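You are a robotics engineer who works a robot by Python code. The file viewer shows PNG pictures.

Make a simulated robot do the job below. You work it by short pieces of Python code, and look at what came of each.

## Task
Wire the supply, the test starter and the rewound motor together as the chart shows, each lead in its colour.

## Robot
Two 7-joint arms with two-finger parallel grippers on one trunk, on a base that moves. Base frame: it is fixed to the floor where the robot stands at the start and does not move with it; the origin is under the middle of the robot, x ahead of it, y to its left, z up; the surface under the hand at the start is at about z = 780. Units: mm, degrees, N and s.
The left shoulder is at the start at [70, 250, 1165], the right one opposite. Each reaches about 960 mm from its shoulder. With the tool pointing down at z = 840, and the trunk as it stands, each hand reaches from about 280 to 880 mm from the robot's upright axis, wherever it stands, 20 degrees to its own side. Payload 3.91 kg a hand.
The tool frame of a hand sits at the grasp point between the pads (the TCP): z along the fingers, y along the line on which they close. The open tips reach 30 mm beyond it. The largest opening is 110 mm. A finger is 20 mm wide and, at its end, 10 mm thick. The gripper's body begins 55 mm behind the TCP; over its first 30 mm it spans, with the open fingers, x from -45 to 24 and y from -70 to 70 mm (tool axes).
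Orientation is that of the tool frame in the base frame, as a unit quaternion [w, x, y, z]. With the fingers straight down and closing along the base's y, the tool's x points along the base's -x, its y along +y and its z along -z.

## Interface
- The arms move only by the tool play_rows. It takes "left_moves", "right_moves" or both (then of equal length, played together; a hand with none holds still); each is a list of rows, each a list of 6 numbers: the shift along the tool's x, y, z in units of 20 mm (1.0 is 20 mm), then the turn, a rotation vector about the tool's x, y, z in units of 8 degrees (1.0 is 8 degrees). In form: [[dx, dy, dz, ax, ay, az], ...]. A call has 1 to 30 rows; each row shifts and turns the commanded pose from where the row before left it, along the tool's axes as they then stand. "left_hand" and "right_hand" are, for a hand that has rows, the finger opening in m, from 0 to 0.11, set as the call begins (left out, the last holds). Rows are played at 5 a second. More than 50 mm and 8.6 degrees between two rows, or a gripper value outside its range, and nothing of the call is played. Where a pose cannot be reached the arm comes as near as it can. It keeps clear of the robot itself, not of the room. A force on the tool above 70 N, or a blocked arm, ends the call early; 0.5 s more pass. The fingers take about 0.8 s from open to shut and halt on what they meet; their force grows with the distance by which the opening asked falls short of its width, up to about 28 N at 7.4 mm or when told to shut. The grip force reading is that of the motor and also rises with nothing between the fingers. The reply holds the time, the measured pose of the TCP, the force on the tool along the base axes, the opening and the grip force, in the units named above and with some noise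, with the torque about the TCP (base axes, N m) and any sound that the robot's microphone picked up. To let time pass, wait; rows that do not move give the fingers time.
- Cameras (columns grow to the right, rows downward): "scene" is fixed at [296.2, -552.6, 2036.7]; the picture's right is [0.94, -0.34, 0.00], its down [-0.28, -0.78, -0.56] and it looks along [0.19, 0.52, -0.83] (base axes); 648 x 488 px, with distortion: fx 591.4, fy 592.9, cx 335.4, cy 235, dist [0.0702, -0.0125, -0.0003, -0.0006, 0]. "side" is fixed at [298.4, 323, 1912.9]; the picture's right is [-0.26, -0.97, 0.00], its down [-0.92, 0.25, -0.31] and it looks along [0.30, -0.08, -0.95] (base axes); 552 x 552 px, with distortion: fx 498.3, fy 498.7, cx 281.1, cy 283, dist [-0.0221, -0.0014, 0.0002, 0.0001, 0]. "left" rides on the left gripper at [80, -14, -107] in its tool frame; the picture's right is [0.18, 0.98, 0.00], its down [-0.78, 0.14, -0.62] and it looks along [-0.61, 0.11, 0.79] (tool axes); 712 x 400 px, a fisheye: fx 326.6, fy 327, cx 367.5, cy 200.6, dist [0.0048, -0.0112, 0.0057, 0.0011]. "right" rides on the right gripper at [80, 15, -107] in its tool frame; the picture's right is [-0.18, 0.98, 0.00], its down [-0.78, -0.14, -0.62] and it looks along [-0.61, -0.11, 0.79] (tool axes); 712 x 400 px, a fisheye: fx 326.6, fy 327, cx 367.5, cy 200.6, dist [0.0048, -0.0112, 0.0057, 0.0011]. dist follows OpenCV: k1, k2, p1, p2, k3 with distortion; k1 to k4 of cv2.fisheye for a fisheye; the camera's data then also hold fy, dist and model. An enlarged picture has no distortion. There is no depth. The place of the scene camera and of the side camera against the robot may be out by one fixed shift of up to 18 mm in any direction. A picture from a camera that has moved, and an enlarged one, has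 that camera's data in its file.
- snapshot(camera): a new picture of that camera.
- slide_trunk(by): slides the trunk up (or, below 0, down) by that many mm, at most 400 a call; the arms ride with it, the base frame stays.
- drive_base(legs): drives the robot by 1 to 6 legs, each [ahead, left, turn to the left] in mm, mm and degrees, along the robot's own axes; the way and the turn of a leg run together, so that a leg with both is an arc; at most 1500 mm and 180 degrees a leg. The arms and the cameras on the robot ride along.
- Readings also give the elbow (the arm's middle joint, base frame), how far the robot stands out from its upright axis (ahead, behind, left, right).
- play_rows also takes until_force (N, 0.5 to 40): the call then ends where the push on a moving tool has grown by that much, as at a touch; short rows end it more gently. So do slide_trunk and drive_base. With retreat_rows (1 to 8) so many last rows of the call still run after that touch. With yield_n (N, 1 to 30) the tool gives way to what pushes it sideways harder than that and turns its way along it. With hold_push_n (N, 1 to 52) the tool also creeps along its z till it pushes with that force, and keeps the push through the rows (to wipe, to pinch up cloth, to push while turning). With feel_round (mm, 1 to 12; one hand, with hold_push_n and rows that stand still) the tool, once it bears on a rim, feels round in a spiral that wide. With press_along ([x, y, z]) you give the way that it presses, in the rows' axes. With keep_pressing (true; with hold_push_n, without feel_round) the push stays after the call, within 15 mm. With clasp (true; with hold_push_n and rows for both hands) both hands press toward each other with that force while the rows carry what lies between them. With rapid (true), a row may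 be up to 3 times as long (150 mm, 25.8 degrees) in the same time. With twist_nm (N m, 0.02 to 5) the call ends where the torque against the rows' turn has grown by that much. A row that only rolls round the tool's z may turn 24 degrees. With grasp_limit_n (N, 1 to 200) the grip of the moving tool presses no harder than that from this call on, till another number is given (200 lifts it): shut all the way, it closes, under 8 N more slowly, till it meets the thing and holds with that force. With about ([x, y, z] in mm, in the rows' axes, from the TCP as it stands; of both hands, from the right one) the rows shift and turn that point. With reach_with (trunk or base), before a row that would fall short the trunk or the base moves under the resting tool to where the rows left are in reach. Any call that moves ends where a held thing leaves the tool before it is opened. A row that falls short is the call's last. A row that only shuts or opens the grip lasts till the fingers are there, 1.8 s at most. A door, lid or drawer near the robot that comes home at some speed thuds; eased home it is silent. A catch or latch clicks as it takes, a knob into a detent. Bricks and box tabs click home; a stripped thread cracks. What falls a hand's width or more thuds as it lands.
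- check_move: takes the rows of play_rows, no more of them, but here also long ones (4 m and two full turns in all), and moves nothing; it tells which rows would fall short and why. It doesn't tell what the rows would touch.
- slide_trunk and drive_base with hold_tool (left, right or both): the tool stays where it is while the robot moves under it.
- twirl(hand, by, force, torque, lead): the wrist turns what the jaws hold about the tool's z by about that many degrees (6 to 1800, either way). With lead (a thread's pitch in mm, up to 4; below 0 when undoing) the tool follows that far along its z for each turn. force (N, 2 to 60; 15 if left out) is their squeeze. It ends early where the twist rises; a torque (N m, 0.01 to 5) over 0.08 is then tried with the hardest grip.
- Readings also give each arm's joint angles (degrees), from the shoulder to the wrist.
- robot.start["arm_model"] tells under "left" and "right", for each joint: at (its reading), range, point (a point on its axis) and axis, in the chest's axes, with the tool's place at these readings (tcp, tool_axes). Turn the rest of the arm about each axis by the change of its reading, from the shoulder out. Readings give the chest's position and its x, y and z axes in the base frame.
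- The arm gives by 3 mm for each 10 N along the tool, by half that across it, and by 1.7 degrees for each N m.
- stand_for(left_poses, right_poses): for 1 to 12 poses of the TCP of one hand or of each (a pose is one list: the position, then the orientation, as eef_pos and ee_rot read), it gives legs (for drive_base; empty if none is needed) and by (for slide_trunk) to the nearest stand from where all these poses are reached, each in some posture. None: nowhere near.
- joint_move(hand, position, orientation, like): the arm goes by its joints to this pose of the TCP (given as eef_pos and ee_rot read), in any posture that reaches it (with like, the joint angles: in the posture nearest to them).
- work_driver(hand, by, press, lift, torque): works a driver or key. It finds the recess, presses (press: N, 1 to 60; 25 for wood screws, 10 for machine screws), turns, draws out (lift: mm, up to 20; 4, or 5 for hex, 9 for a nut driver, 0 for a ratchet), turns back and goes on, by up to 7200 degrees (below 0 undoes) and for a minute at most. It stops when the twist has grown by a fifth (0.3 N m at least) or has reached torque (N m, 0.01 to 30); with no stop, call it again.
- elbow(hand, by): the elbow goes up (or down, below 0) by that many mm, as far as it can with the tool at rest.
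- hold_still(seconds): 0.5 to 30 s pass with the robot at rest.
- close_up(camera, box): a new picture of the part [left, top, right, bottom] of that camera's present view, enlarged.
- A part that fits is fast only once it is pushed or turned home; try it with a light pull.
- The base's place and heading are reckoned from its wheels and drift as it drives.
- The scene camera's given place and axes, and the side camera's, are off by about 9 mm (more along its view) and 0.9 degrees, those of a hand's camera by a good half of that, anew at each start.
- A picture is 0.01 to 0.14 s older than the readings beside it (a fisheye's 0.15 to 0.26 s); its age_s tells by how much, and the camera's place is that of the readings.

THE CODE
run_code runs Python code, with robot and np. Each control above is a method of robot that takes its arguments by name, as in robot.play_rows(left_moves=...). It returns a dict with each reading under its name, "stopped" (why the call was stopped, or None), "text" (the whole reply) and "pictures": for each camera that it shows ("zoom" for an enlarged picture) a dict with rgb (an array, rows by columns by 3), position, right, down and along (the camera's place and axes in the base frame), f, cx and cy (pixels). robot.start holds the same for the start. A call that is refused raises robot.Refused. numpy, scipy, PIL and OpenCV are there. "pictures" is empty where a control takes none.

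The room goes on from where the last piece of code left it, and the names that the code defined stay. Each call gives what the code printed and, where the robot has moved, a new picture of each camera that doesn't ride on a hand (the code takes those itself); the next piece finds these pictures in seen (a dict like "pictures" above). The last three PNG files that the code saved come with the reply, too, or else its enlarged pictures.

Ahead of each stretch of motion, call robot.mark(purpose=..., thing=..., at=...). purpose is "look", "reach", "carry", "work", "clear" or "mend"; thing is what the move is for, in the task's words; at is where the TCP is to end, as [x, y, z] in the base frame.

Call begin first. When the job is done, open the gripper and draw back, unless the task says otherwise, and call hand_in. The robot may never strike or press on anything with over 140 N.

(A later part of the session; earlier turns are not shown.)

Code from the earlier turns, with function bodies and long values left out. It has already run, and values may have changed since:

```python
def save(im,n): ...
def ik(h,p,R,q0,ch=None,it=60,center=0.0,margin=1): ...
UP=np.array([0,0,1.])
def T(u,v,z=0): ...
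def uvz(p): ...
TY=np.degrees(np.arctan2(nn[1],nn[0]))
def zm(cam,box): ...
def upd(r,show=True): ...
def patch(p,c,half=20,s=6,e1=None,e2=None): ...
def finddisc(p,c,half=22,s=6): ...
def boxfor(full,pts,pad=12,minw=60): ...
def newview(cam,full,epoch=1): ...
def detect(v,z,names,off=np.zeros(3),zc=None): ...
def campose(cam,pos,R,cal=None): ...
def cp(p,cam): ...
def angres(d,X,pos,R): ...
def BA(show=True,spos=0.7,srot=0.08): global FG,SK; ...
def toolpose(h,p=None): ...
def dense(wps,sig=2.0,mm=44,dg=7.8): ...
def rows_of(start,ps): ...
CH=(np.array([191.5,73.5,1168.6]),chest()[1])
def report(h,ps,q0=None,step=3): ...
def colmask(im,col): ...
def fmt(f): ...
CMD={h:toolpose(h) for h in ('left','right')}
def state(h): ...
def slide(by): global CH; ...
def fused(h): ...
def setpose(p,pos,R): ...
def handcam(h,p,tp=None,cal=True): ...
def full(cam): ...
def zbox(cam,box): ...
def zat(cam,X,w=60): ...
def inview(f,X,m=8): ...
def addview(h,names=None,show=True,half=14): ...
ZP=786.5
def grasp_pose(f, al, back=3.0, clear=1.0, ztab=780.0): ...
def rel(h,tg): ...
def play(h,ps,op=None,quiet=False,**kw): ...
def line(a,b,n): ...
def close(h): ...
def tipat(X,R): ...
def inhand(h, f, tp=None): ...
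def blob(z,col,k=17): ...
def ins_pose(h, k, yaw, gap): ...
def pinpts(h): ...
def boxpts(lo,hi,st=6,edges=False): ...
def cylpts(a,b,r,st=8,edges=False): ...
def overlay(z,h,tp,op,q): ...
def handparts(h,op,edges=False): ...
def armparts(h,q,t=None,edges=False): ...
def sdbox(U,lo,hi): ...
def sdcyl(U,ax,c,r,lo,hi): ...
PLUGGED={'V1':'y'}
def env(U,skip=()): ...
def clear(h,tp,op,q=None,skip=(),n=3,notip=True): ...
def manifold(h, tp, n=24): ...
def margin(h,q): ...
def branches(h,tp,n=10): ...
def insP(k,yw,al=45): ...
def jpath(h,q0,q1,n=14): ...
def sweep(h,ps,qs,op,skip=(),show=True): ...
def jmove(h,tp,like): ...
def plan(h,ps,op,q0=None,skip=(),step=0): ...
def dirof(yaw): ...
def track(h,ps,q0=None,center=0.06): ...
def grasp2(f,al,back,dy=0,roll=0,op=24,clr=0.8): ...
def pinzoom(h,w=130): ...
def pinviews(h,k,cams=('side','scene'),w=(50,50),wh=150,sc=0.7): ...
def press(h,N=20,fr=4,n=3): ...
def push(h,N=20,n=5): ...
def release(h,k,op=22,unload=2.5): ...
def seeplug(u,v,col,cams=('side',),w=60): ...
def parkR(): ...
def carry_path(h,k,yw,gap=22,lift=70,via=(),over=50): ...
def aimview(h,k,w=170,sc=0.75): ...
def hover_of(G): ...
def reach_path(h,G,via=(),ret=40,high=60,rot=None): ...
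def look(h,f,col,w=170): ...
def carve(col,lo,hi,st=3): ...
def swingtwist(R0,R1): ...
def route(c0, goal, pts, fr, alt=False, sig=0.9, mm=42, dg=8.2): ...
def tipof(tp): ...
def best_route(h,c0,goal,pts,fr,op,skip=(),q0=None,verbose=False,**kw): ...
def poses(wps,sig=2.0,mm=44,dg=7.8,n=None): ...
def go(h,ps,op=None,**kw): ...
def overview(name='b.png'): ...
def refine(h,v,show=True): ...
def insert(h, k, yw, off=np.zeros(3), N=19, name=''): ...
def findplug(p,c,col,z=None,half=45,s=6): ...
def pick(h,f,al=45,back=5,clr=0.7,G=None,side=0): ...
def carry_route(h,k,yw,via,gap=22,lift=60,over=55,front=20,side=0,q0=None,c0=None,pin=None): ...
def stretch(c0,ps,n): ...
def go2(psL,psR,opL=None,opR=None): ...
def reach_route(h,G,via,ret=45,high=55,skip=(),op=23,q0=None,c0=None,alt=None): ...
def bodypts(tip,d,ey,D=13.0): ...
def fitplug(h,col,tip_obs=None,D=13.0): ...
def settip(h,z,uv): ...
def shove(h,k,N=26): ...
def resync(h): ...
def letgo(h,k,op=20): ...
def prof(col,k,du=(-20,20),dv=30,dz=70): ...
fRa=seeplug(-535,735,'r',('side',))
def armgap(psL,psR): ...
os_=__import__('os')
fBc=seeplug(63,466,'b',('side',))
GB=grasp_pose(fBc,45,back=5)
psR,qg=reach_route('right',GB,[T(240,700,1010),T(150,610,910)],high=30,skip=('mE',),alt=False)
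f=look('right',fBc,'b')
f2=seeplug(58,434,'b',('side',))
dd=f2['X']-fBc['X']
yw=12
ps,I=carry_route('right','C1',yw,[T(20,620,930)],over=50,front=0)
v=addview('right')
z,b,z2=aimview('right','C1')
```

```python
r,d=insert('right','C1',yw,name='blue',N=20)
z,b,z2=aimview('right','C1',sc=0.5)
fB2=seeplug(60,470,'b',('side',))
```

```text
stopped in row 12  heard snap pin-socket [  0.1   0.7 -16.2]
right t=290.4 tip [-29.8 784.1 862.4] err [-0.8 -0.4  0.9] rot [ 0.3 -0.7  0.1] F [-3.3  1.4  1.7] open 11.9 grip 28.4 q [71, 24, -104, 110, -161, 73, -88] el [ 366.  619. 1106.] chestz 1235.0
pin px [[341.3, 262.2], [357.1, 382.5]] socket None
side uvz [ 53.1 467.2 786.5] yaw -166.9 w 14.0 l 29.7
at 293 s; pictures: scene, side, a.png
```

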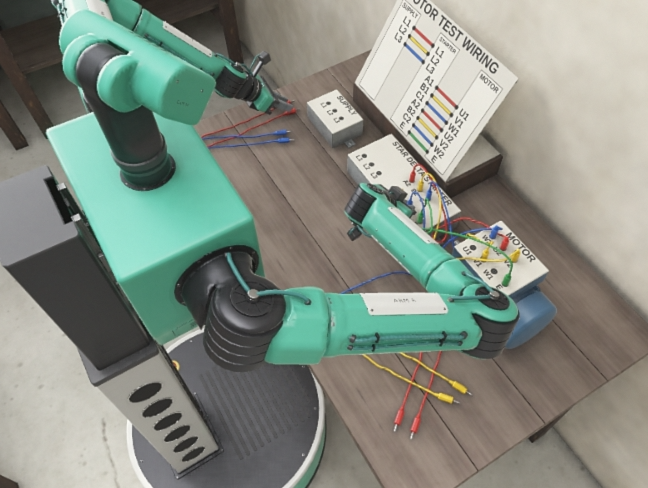

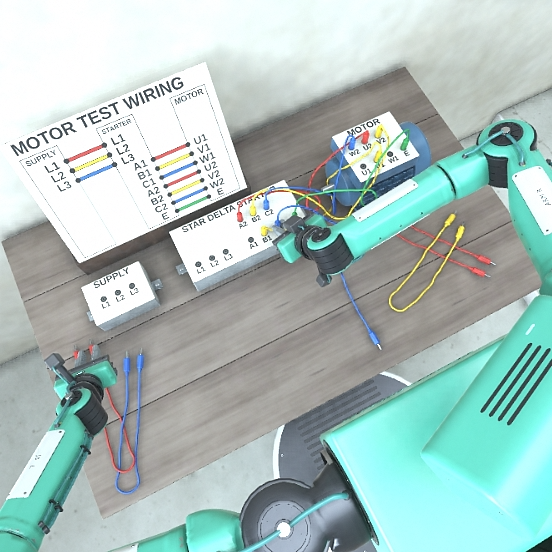

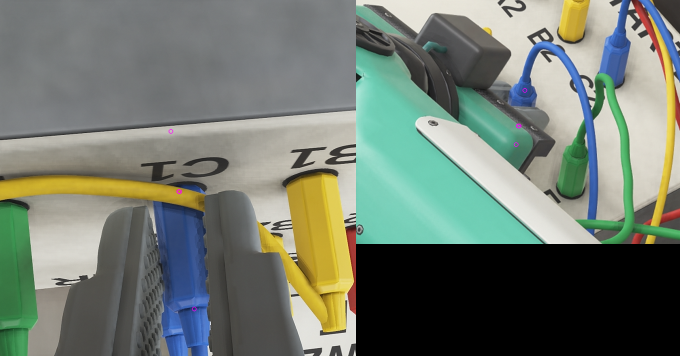

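```python
PLUGGED['C1']='b'
letgo('right','C1',20); resync('right'); G=grasp_pose(fB2,45,back=5)
psR,qg=reach_route('right',G,[T(-15,690,945),T(20,580,910)],high=25,skip=('C1',),alt=False)
for yw_ in (0,): carry_route('right','W1',yw_,[T(120,590,960),T(220,690,1050)],q0=qg,c0=G,pin=inhand('right',fB2,G),over=40,front=30)
robot.mark(purpose='reach',thing='blue lead, second plug',at=G[0].tolist())
go('right',psR)
f=look('right',fB2,'b'); overview(); prof('y','W1'); prof('g','W1',dz=110,dv=50)
```

```text
right t=294.6 tip [-27.7 782.8 861.1] err [ 1.1 -1.5 -0.1] rot [ 0.1 -0.1 -0.4] F [-0.2 -0.2  0.2] open 19.7 grip 0.1 q [71, 24, -104, 110, -160, 74, -88] el [ 366.  619. 1106.] chestz 1235.1 None
twist 15 right 14 rows; end q [  61.   30.  -98.  110.  -77.   86. -103.] elbow [ 407.  577. 1061.] min margin 4 max err 0.0 clear [(13.3, 'tip-1', 'pE', 0), (30.2, 'tip-1', 'pE', 1), (51.5, 'tip-1', 'pE', 2)]
  at grasp [  59.   30. -100.  107.  -80.   84. -105.] [(47.7, 'dbox', 'table'), (51.2, 'rail', 'table')]
twist 1 right 16 rows; end q [  80.   64.  -92.  129. -144.   68. -104.] elbow [ 573.  457. 1202.] min margin 12 max err 0.0 clear [(15.5, 'tip-1', 'pmE', 15), (26.0, 'tip-1', 'pmE', 14), (54.6, 'tip1', 'pV1', 13)]
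  seated [  76.   63.  -94.  127. -150.   66. -102.] [(5.1, 'fin-1', 'pmE'), (5.4, 'fin1', 'pV1'), (7.0, 'tip-1', 'pmE')]
  last tips [[-45, -115, 80], [-26, -91, 93], [-17, -72, 94], [-9, -53, 92], [-2, -32, 86], [0, -11, 64], [0, -2, 51]]
right t=299.2 tip [ 54.  473.2 819.4] err [ 0.7 -0.2  0.7] rot [-0.4  0.3  0.2] F [ 0.4  0.1 -0.7] open 20.0 grip 0.0 q [59, 31, -95, 110, -78, 89, -102] el [ 413.  565. 1049.] chestz 1235.2
right None
W1 y [(-15, [18.0, 7.0]), (-5, [9.0, 26.0]), (5, [22.0, 31.0])]
W1 g [(-15, [-14.0, 85.0]), (-5, [-11.0, 85.0]), (5, [-8.0, 87.0]), (15, [-5.0, 83.0])]
at 299 s; pictures: scene, side, a.png, b.png
```

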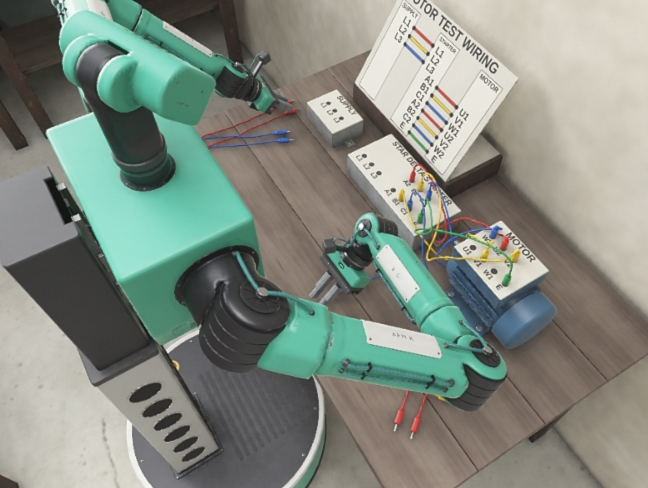

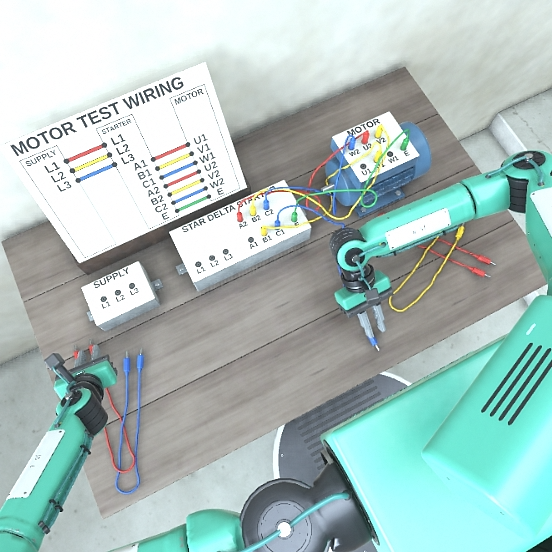

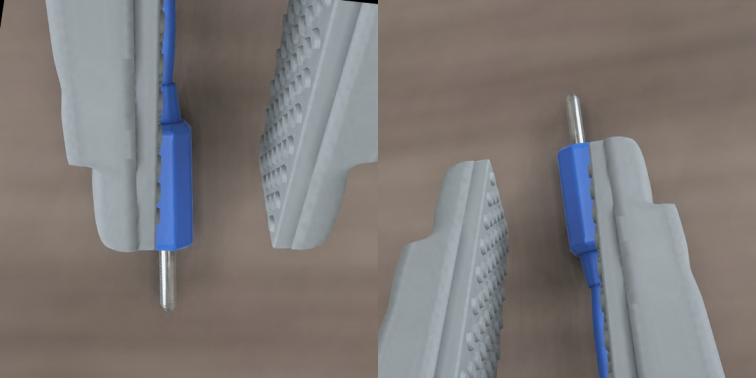

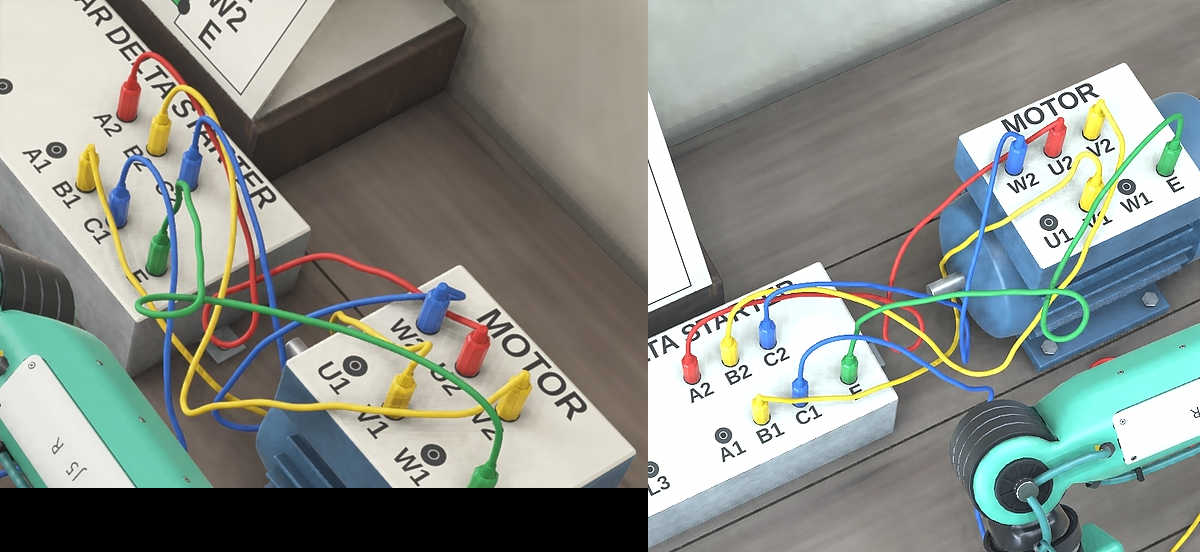

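```python
fs=seeplug(48,468,'b',('side',))
f=dict(X=T(47.7,467.9,ZP),yaw=TY-179.6); f['d']=dirof(f['yaw'])
zp=pick('right',f,al=45,back=5,clr=1.0)
yw=0; ps,I=carry_route('right','W1',yw,[T(120,590,960),T(225,680,1020)],over=12,front=55)
robot.mark(purpose='carry',thing='blue lead, second plug to motor W1',at=I[0].tolist())
go('right',ps)
v=addview('right'); refine('right',v); z,b,z2=aimview('right','W1')
os_.remove('p.png')
```

```text
side None
Fz 0.4 corner 782.4 pin [18.9  0.  53.3]
right t=300.8 tip [ 45.8 466.3 789.6] err [-0.9  0.8  3.1] rot [-0.3  0.2  0.1] F [ 0.2 -0.5 -0.1] open 12.3 grip 27.8 q [56, 30, -97, 107, -81, 87, -103] el [ 400.  562. 1030.] chestz 1235.1
[[345.0, 275.7], [365.8, 434.6], [406.6, 745.0]]
twist 1 right 16 rows; end q [  77.   64.  -89.  129. -143.   69. -105.] elbow [ 573.  455. 1194.] min margin 9 max err 0.0 clear [(16.3, 'tip-1', 'pmE', 15), (25.4, 'tip-1', 'pmE', 14), (49.8, 'tip1', 'pV1', 13)]
  seated [  73.   63.  -90.  127. -149.   67. -103.] [(6.4, 'fin-1', 'pmE'), (6.7, 'fin1', 'pV1'), (7.0, 'tip-1', 'pmE')]
  last tips [[-37, -120, 57], [-20, -101, 65], [-13, -87, 65], [-7, -72, 64], [-1, -50, 62], [0, -19, 55], [0, -3, 52]]
right t=304.5 tip [ 248.3  786.7 1008.3] err [0.3 1.5 2. ] rot [-0.1  0.2  0.2] F [-0.7 -0.6  0.2] open 12.3 grip 27.8 q [77, 64, -86, 129, -142, 70, -107] el [ 574.  453. 1185.] chestz 1231.4
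right {'U1': [-0.2, 0.9], 'W1': [-0.2, 0.9]}
refined by [0.22, -0.71, -0.06] [-0.0, 0.05, 0.01] rms 0.01 pin moved [0.2, -0.76, -0.08]
pin px [[367.0, 420.7], [381.8, 533.2]] socket ([0.0, -0.02, -0.0], np.float64(14.12))
at 305 s; pictures: scene, side, a.png
```

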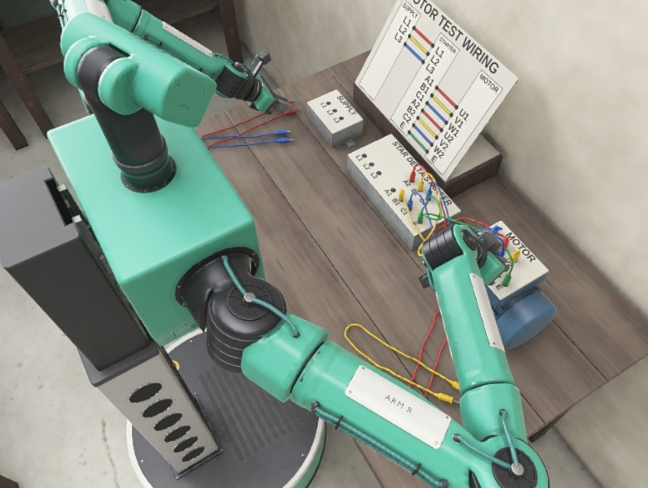

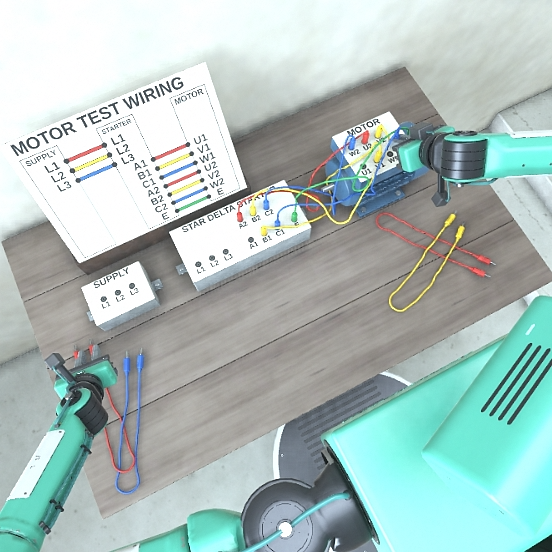

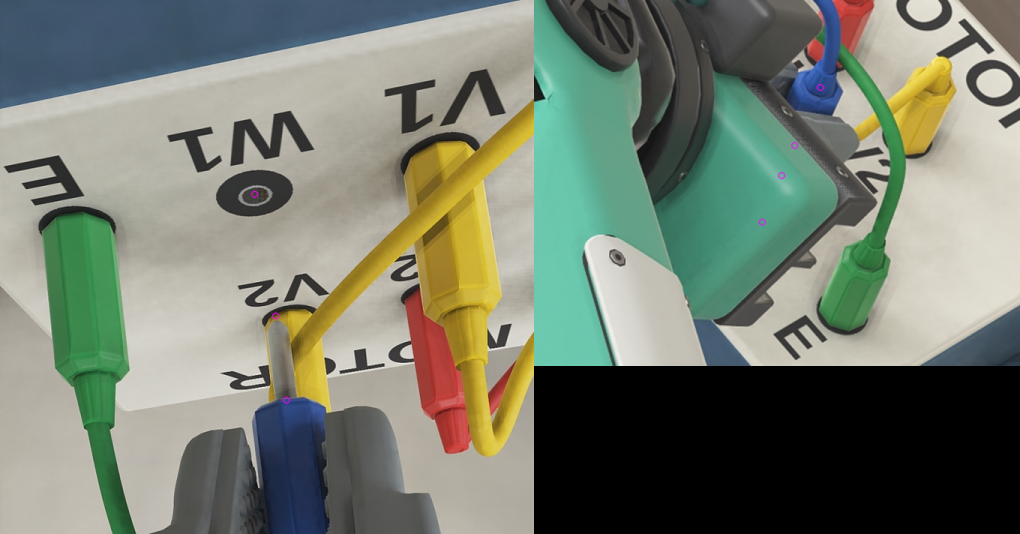

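```python
settip('right',z,np.array([277,319])/0.75)
r,d=insert('right','W1',yw,name='blue',N=20)
z,b,z2=aimview('right','W1',sc=0.5)
fy1=seeplug(370,640,'y',('side',)); fy2=seeplug(370,600,'y',('side',)); fr1=seeplug(385,510,'r',('side',)); fr2=seeplug(352,488,'r',('side',))
save(zbox('side',[375,195,505,325])['rgb'],'b.png')
```

```text
tip along -1.0 side 0.2
stopped in row 12  heard snap pin-socket [ -0.2   0.7 -16.5]
right t=308.3 tip [248.9 784.9 966.5] err [-0.4  0.4  0.1] rot [-0.1 -0.5 -0.1] F [ 0.2 -0.5  1.2] open 12.3 grip 27.4 q [72, 64, -88, 127, -150, 67, -104] el [ 570.  453. 1166.] chestz 1231.2
pin px [[346.8, 263.7], [361.8, 384.3]] socket None
side uvz [371.7 636.3 786.5] yaw -54.0 w 13.2 l 32.2
side uvz [374.5 597.1 786.5] yaw -39.5 w 14.2 l 32.1
side uvz [385.8 509.7 786.5] yaw -132.5 w 15.3 l 30.7
side uvz [356.1 489.9 786.5] yaw -131.7 w 15.2 l 30.7
at 308 s; pictures: scene, side, a.png, b.png
```

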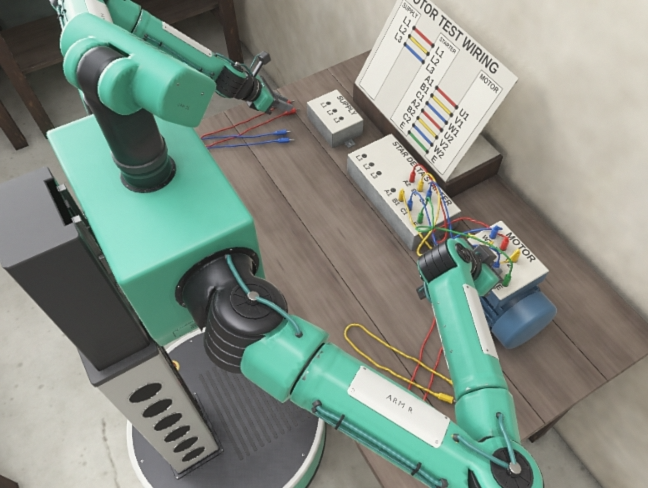

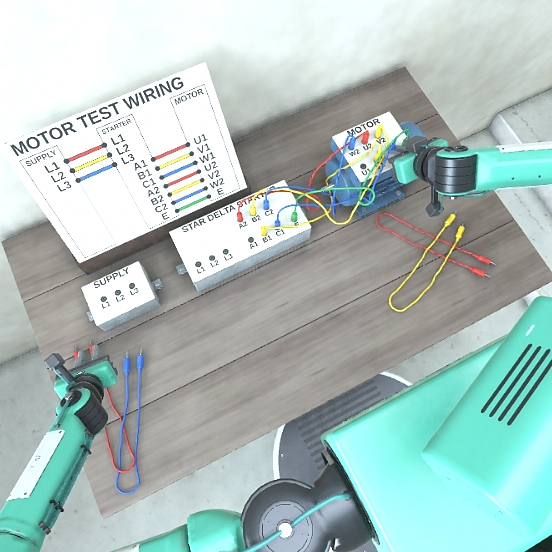

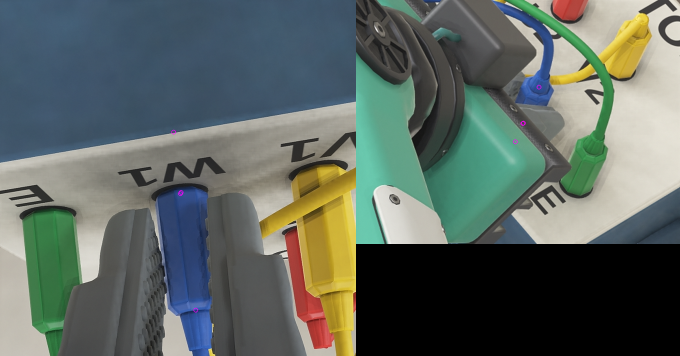

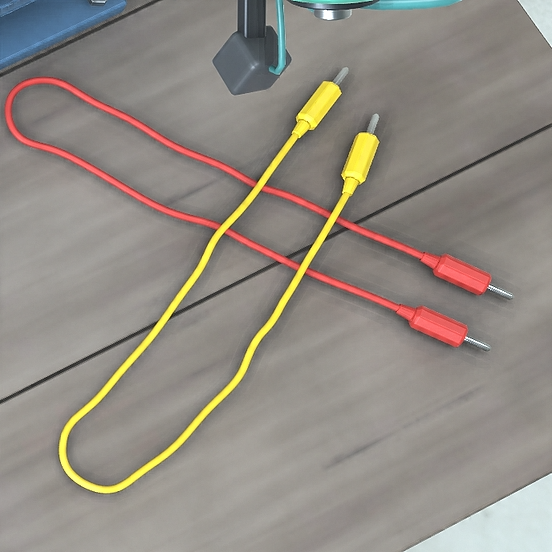

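```python
PLUGGED['W1']='b'
GY=grasp_pose(fy1,45,back=5); GR=grasp_pose(fr1,45,back=5)
for nm,G_ in (('Y',GY),('R',GR)):
    for h in ('right','left'):
        for sc,q,el in branches(h,G_,10)[:3]: print(nm,h,q.round(),el.round(),round(margin(h,q)))
qY,e=ik('right',*GY,[55,62,-105,116,5,-93,-40],CH); print(qY.round(),e)
PLUGGED.update(L1='r',L3='b')
VERB=True
for yw_ in (0,10): carry_route('right','L2',yw_,[T(150,590,930),T(-120,590,950)],q0=qY,c0=GY,pin=inhand('right',fy1,GY),over=40,front=40)
VERB=False; del PLUGGED['L1'],PLUGGED['L3']
```

```text
Y right [  77.   51. -128.  119.   32.  -95.  -25.] [ 524.  521. 1165.] 19
Y right [  -2.   35.  -26.  119.  -15. -105.  -88.] [442. 273. 902.] 10
Y left [  59.  -19. -105.   68. -148.   39.   46.] [-126.  585. 1040.] 4
Y left [  58.  -19. -104.   68.   32.  -40. -135.] [-127.  583. 1036.] 4
Y left [  67.  -22. -115.   68.   35.  -35. -122.] [-110.  601. 1084.] 1
R right [  78.   57. -124.  110.   84.  -93.   22.] [ 547.  493. 1177.] 22
R right [  81.   56. -128.  110.  -94.   91. -157.] [ 543.  502. 1187.] 15
R right [  44.   61.  -81.  110.   71. -112.   18.] [ 561.  417. 1086.] 3
[  55.   57. -100.  119.   22. -102.  -39.] 6.339158469750831e-05
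   option 130 22 [  77.   -6. -104.   88.   32.  -86.  103.] err 0.0 lowest elbow 1104 margin 1
   option -230 30 [ 118.  -22. -146.  104.   23.  -41. -171.] err 112.4 lowest elbow 1106 margin 1
twist 130 right 22 rows; end q [  77.   -6. -104.   88.   32.  -86.  103.] elbow [ 164.  653. 1141.] min margin 1 max err 0.0 clear [(15.6, 'tip-1', 'pL3', 21), (26.2, 'tip-1', 'pL3', 20), (55.2, 'tip-1', 'pL3', 19)]
  seated [  73.   -6. -106.   85.   29.  -83.  104.] [(5.2, 'fin-1', 'pL3'), (5.4, 'fin1', 'pL1'), (6.9, 'tip1', 'pL1')]
  last tips [[56, -157, 98], [41, -128, 96], [27, -98, 94], [13, -69, 92], [2, -37, 83], [0, -13, 62], [0, -2, 51]]
   option 122 21 [  73.   -1. -100.   92.   27.  -81.   93.] err 0.0 lowest elbow 1099 margin 1
   option -238 30 [ 120.  -22. -146.  104.   17.  -36. -171.] err 109.8 lowest elbow 1107 margin 1
twist 122 right 21 rows; end q [  73.   -1. -100.   92.   27.  -81.   93.] elbow [ 196.  650. 1117.] min margin 1 max err 0.0 clear [(13.7, 'tip-1', 'pL3', 20), (24.2, 'tip-1', 'pL3', 19), (54.5, 'tip-1', 'pL3', 18)]
  seated [  70.   -1. -102.   89.   24.  -78.   94.] [(2.3, 'fin-1', 'pL3'), (6.4, 'tip-1', 'pL3'), (6.4, 'tip1', 'pL1')]
  last tips [[61, -167, 98], [46, -136, 97], [30, -104, 95], [15, -72, 93], [2, -39, 84], [0, -13, 63], [0, -2, 51]]
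at 308 s; pictures: none, as the robot has not moved
```

```python
letgo('right','W1',20); resync('right'); c0=CMD['right']
Bk=(c0[0]-c0[1][:,2]*45+T(10,-20,30),c0[1]); psR=poses([c0,(c0[0]-c0[1][:,2]*45,c0[1]),Bk],sig=0.7,mm=36); q=plan('right',psR,20,skip=('W1',))
for up in (60,110):
    Hh=(hover_of(GY)[0]+UP*up,GY[1]); qH,e=ik('right',*Hh,[70,65,-110,128,25,-98,-30],CH); print(qH.round(),e)
    jp=jpath('right',q,qH,12); print([uvz(t+R[:,2]*30).round().astype(int).tolist() for (t,R),q_ in jp]); sweep('right',[a for a,b in jp],[b for a,b in jp],20)
```

```text
right t=308.9 tip [249.  786.4 965.9] err [-0.1  2.  -0.4] rot [-0.  -0.1  0.1] F [-0.1 -0.3  0.5] open 20.2 grip 0.0 q [72, 64, -88, 127, -149, 67, -104] el [ 569.  452. 1168.] chestz 1231.4 None
right 4 rows; end q [  76.   70.  -85.  137. -142.   72. -105.] elbow [ 591.  417. 1200.] min margin 7 max err 0.0 clear [(7.2, 'tip-1', 'pmE', 0), (22.7, 'tip-1', 'pmE', 1), (44.4, 'tip-1', 'pmE', 2)]
[  73.   59. -109.  130.   34. -108.  -37.] 0.027102513589184335
[[258, 735, 1027], [181, 696, 997], [113, 658, 1003], [64, 638, 1035], [40, 647, 1076], [44, 683, 1104], [73, 731, 1104], [123, 772, 1072], [185, 787, 1015], [252, 766, 950], [314, 711, 899], [366, 634, 879]]
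clear [(-7.1, 'tip-1', 'term', 9), (10.3, 'tip1', 'pV1', 8), (27.8, 'tip-1', 'term', 10)]
[  78.   62. -106.  134.   39. -111.  -39.] 0.00036644345624619115
[[258, 735, 1027], [178, 695, 1003], [109, 656, 1015], [60, 636, 1055], [39, 645, 1103], [45, 681, 1138], [78, 730, 1144], [130, 772, 1115], [192, 787, 1060], [257, 766, 997], [317, 710, 947], [366, 634, 929]]
clear [(14.5, 'tip-1', 'pW1', 9), (28.9, 'tip-1', 'term', 10), (46.2, 'tip1', 'pV1', 8)]
at 309 s; pictures: scene, side
```

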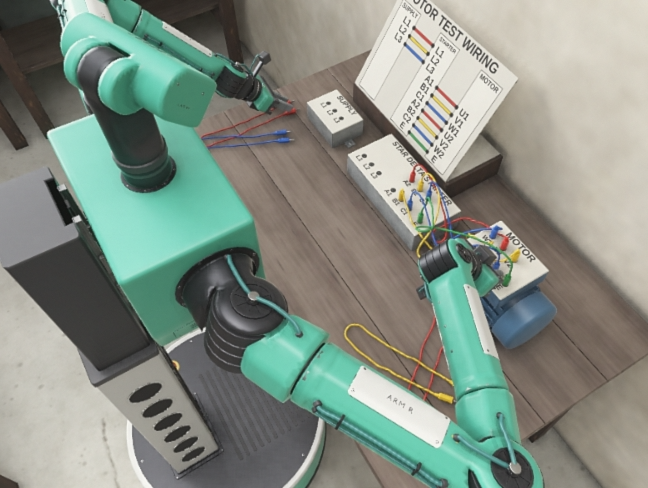

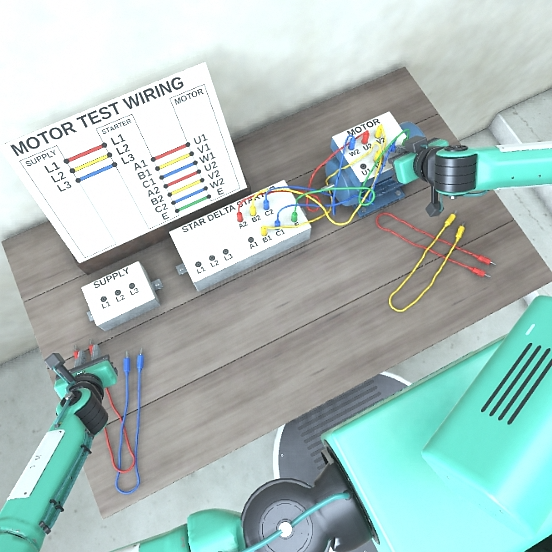

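```python
psR,qg=reach_route('right',GY,[T(262,690,1010),T(320,640,930)],high=30,skip=('W1',),alt=True)
print(robot.check_move(right_moves=rows_of(CMD['right'],psR))['text'])
PLUGGED.update(L1='r',L3='b'); VERB=True
for yw_ in (0,8): carry_route('right','L2',yw_,[T(170,620,910),T(-110,620,940)],q0=qg,c0=GY,pin=inhand('right',fy1,GY),over=40,front=40)
VERB=False; del PLUGGED['L1'],PLUGGED['L3']
```

```text
twist 230 right 30 rows; end q [  40.   58.  -79.  124. -163.  110.  131.] elbow [ 549.  417. 1060.] min margin 1 max err 0.0 clear [(6.8, 'tip-1', 'pmE', 0), (28.3, 'tip-1', 'pmE', 1), (36.1, 'tip1', 'pV1', 2)]
  at grasp [  42.   57.  -85.  119. -163.  105.  134.] [(47.7, 'dbox', 'table'), (51.2, 'rail', 'table')]
every row is in reach
   option 130 21 [   9.  -20.  -21.   97. -163.   58.  171.] err 171.1 lowest elbow 866 margin 1
   option -230 30 [  99.  -16. -127.   88. -127.   68.  -57.] err 0.0 lowest elbow 1074 margin 1
twist -230 right 30 rows; end q [  99.  -16. -127.   88. -127.   68.  -57.] elbow [  96.  646. 1283.] min margin 1 max err 0.0 clear [(15.6, 'tip-1', 'pL3', 29), (26.1, 'tip1', 'pL1', 28), (52.7, 'tip1', 'pL1', 27)]
  seated [  94.  -16. -128.   85. -131.   68.  -57.] [(5.2, 'fin-1', 'pL3'), (5.4, 'fin1', 'pL1'), (6.9, 'tip1', 'pL1')]
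  last tips [[38, -98, 91], [28, -83, 91], [18, -68, 91], [8, -53, 91], [1, -35, 83], [0, -13, 62], [0, -2, 51]]
   option 124 21 [  12.  -17.  -24.   97. -163.   63.  171.] err 148.6 lowest elbow 869 margin 1
   option -236 30 [ 100.  -14. -128.   91. -131.   63.  -60.] err 0.0 lowest elbow 1075 margin 1
twist -236 right 30 rows; end q [ 100.  -14. -128.   91. -131.   63.  -60.] elbow [ 113.  650. 1290.] min margin 1 max err 0.0 clear [(14.1, 'tip-1', 'pL3', 29), (24.8, 'tip-1', 'pL3', 28), (52.1, 'tip-1', 'pL3', 27)]
  seated [  94.  -14. -129.   88. -136.   63.  -60.] [(3.0, 'fin-1', 'pL3'), (6.6, 'tip-1', 'pL3'), (6.6, 'tip1', 'pL1')]
  last tips [[38, -98, 91], [28, -83, 91], [18, -68, 91], [8, -53, 91], [1, -35, 83], [0, -13, 62], [0, -2, 51]]
at 309 s; pictures: scene, side
```

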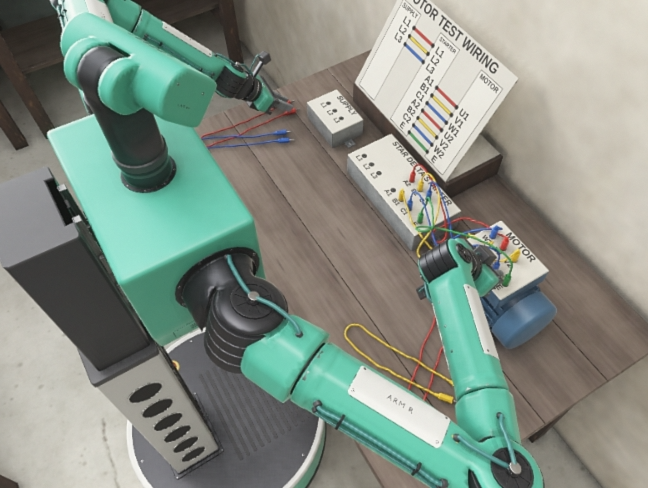

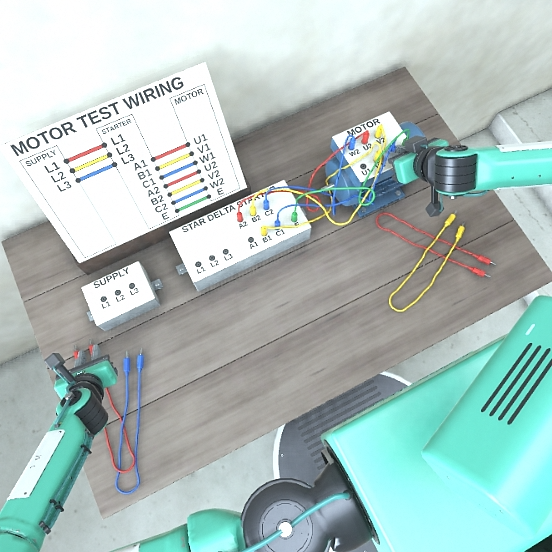

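```python
import inspect
a=robot.snapshot(camera='side'); b=robot.snapshot(camera='scene')
from PIL import Image
Image.fromarray(a['pictures']['side']['rgb']).resize((1104,1104),Image.LANCZOS).save('a.png')
Image.fromarray(b['pictures']['scene']['rgb']).resize((1296,976),Image.LANCZOS).save('b.png')
print(a['text'][:1500])
```

```text
taken
at 309 s; pictures: a.png, b.png
```

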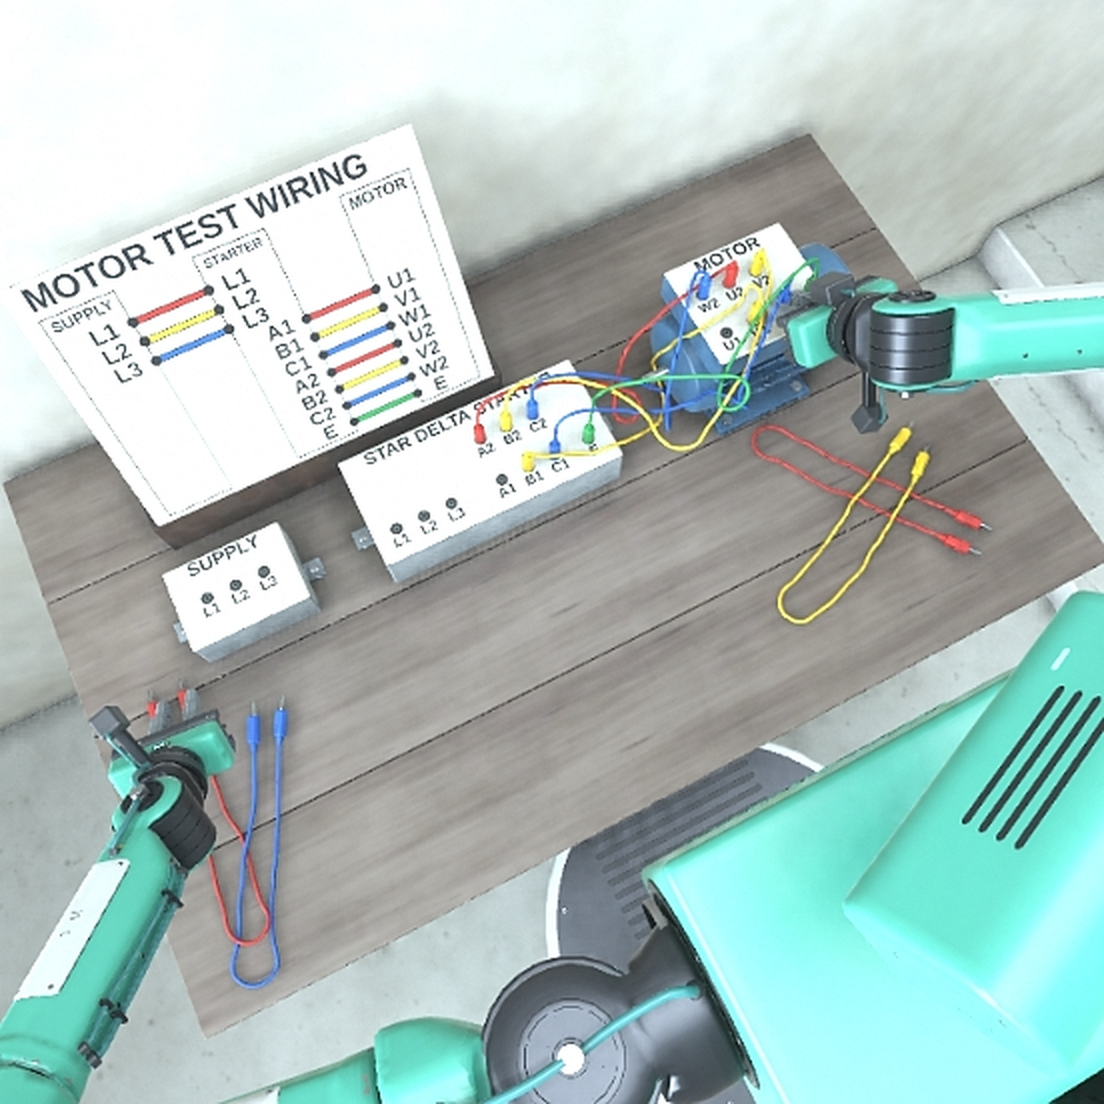

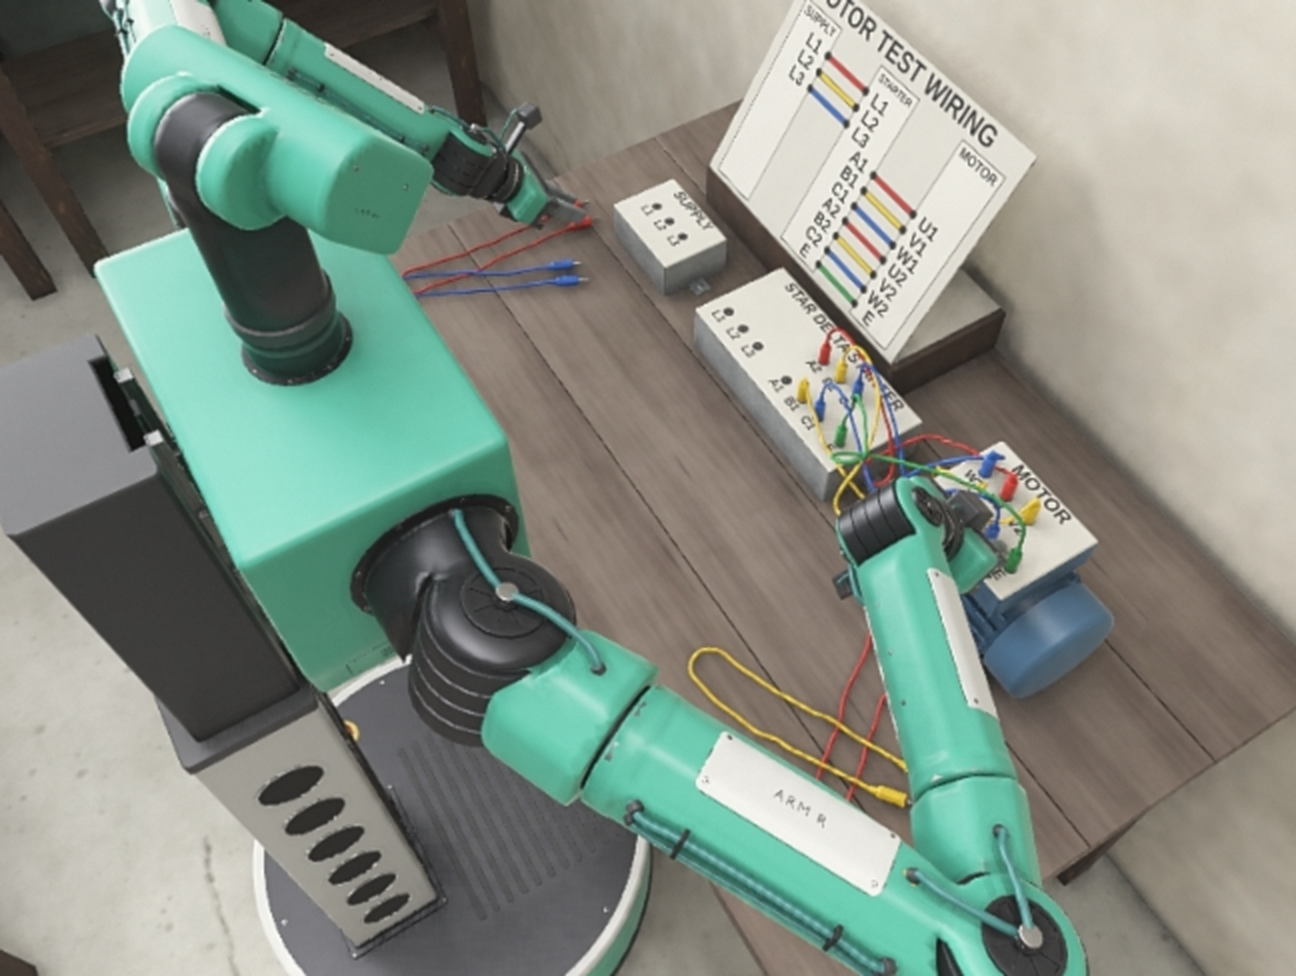

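```python
print(len(psR), uvz(tipof(psR[-1])).round(), uvz(tipof(CMD['right'])).round())
robot.mark(purpose='reach',thing='plug of the yellow lead (supply L2 - starter L2)',at=GY[0].tolist())
go('right',psR)
g=look('right',fy1,'y'); print(fmt(fy1))
overview()
```

```text
30 [366. 634. 819.] [248. 787. 965.]
right t=315.2 tip [367.4 633.  821.2] err [ 1.4 -0.6  2.5] rot [-0.3  0.2 -0.1] F [-0.5 -0.1 -0.2] open 20.2 grip 0.0 q [57, 58, -98, 124, -155, 107, 140] el [ 553.  453. 1103.] chestz 1231.4
right uvz [371.9 638.6 786.5] yaw -54.7 w 12.8 l 29.2
uvz [371.7 636.3 786.5] yaw -54.0 w 13.2 l 32.2
at 315 s; pictures: scene, side, a.png, b.png
```

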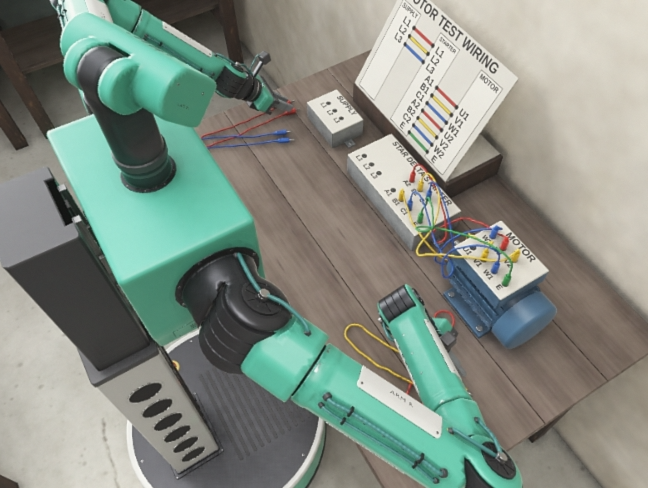

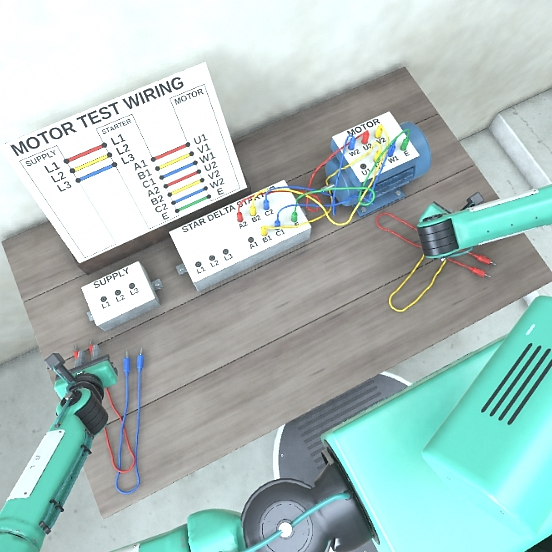

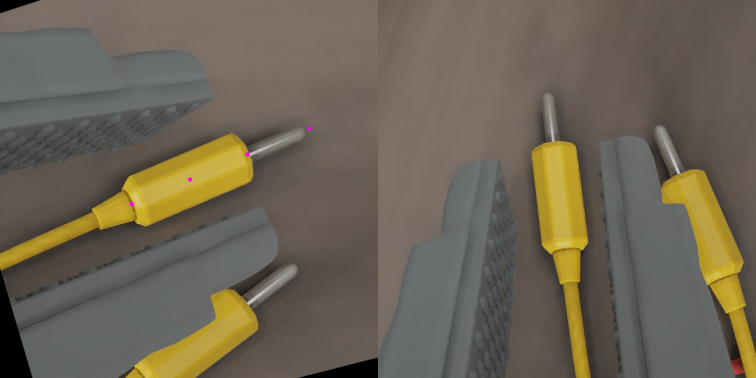

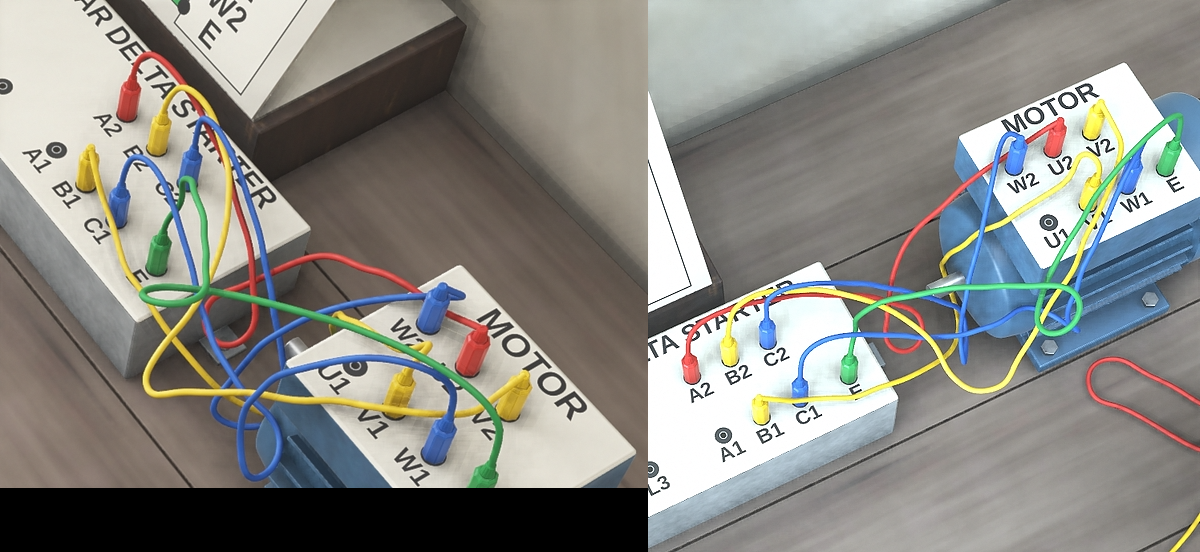

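```python
fy1=g
print(state('left')); print(fmt(fRa))
g=look('left',fRa,'r')
import os as os_
print(uvz(tipof(CMD['left'])), uvz(tipof(fused('left')[:2])))
```

```text
left t=315.2 tip [-526.3  728.   815.6] err [ 1.2 -0.1 -3. ] rot [-0.3 -0.2 -0.1] F [-0.6  0.1 -0.2] open 21.4 grip 0.1 q [84, 84, -128, 110, 4, -21, -93] el [-674.  324. 1208.] chestz 1231.4
uvz [-527.2  734.4  786.5] yaw 7.8 w 13.8 l 30.3
left uvz [-527.1  732.9  786.5] yaw 7.9 w 13.1 l 30.0
[-527.7  728.   818.6] [-526.6  727.6  816. ]
at 315 s; pictures: a.png
```

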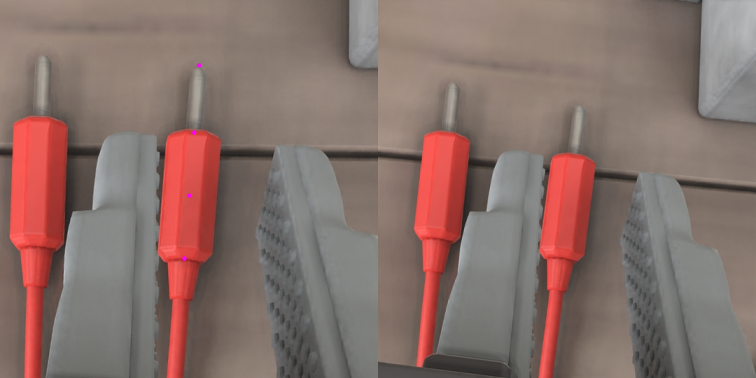

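```python
fRa=g
G=grasp_pose(fRa,45,back=5,clear=1.0); qg=track('left',line(CMD['left'],G,3))[-1][0]; print(qg.round())
VERB=True
ps,I=carry_route('left','sL1',0,[T(-510,740,900)],q0=qg,c0=G,pin=inhand('left',fRa,G),over=40)
```

```text
[  76.   80. -123.  105.   -6.  -21.  -82.]
   option 177 24 [ 104.   69. -139.  112. -159.   35.  -92.] err 80.5 lowest elbow 1212 margin 1
   option -183 25 [ 70.  75. -98. 112.  29. -40.  69.] err 0.0 lowest elbow 1191 margin 22
twist -183 left 25 rows; end q [ 70.  75. -98. 112.  29. -40.  69.] elbow [-659.  389. 1191.] min margin 22 max err 0.0 clear [(33.7, 'tip1', 'sup', 0), (34.0, 'tip1', 'sup', 1), (39.5, 'tip1', 'sup', 2)]
  seated [ 66.  72. -97. 109.  23. -38.  74.] [(18.6, 'fin-1', 'sup'), (18.6, 'fin1', 'sup'), (62.7, 'rail', 'sup')]
  last tips [[-23, -43, 79], [-17, -38, 82], [-11, -32, 85], [-6, -27, 88], [-1, -20, 85], [0, -8, 65], [0, -2, 51]]
at 315 s; pictures: none, as the robot has not moved
```

```python
VERB=False
robot.mark(purpose='reach',thing='plug of the red lead (supply L1 - starter L1)',at=G[0].tolist())
z=pick('left',fRa,al=45,back=5,clr=1.0)
```

```text
Fz 0.1 corner 781.9 pin [19.1  0.  52.6]
left t=317.4 tip [-526.2  735.6  788.5] err [ 1.6  0.2 -2.2] rot [-0.3 -0.2 -0. ] F [-0.5 -0.8 -0.4] open 11.5 grip 28.0 q [78, 81, -125, 106, -5, -21, -83] el [-669.  345. 1202.] chestz 1231.4
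[[367.5, 288.3], [348.6, 435.4], [312.0, 720.3]]
at 317 s; pictures: scene, side, p.png
```

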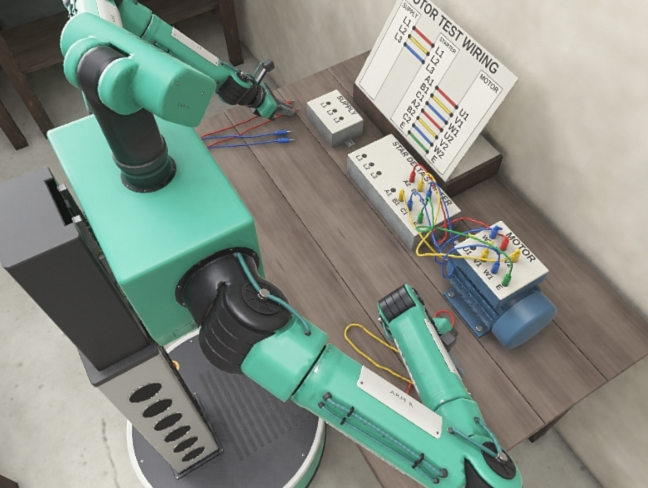

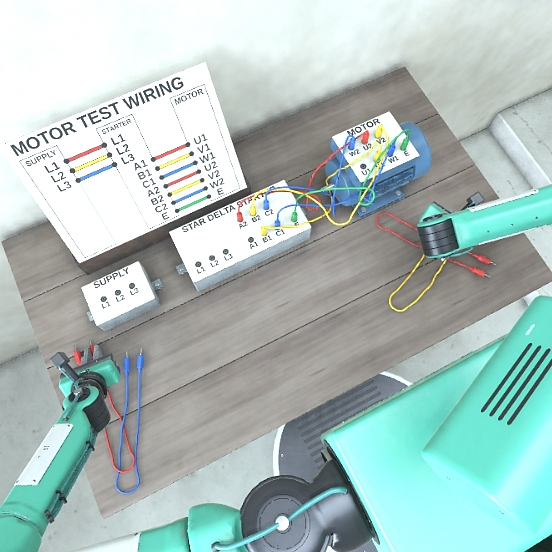

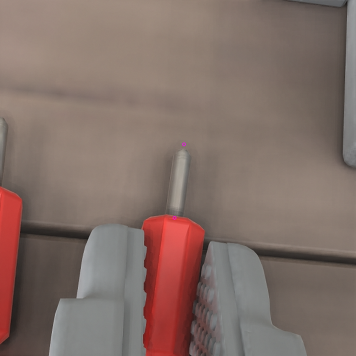

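```python
os_.remove('p.png')
h='left';k='sL1'
ps,I=carry_route(h,k,0,[T(-510,735,900)],over=40)
robot.mark(purpose='carry',thing='red plug to supply L1',at=I[0].tolist())
go(h,ps); v=addview(h); refine(h,v); z,b,z2=aimview(h,k)
```

```text
twist -183 left 25 rows; end q [ 72.  75. -99. 112.  29. -40.  70.] elbow [-659.  390. 1194.] min margin 20 max err 0.0 clear [(34.0, 'tip1', 'sup', 0), (35.0, 'tip1', 'sup', 1), (41.2, 'tip1', 'sup', 2)]
  seated [ 67.  72. -99. 109.  23. -38.  75.] [(19.2, 'fin-1', 'sup'), (19.2, 'fin1', 'sup'), (63.7, 'rail', 'sup')]
  last tips [[-23, -45, 80], [-17, -40, 83], [-11, -34, 86], [-6, -28, 88], [-1, -21, 86], [0, -9, 65], [0, -2, 52]]
left t=322.8 tip [-449.1  812.5  888.3] err [ 2.2 -1.7 -2.3] rot [-0.4 -0.3 -0.2] F [-0.3  0.4 -1.1] open 11.5 grip 27.8 q [79, 75, -108, 112, 27, -39, 74] el [-659.  393. 1204.] chestz 1233.2
left {'sL1': [-1.0, 0.8], 'sL2': [-0.5, 0.8], 'sL3': [0.0, 0.7], 'L1': [0.9, -0.5]}
refined by [0.49, 1.43, -1.27] [-0.17, 0.02, 0.05] rms 0.04 pin moved [0.61, 1.38, -1.3]
pin px [[338.8, 405.2], [325.3, 510.4]] socket ([-0.01, -0.14, -0.0], np.float64(14.05))
at 323 s; pictures: scene, side, a.png
```

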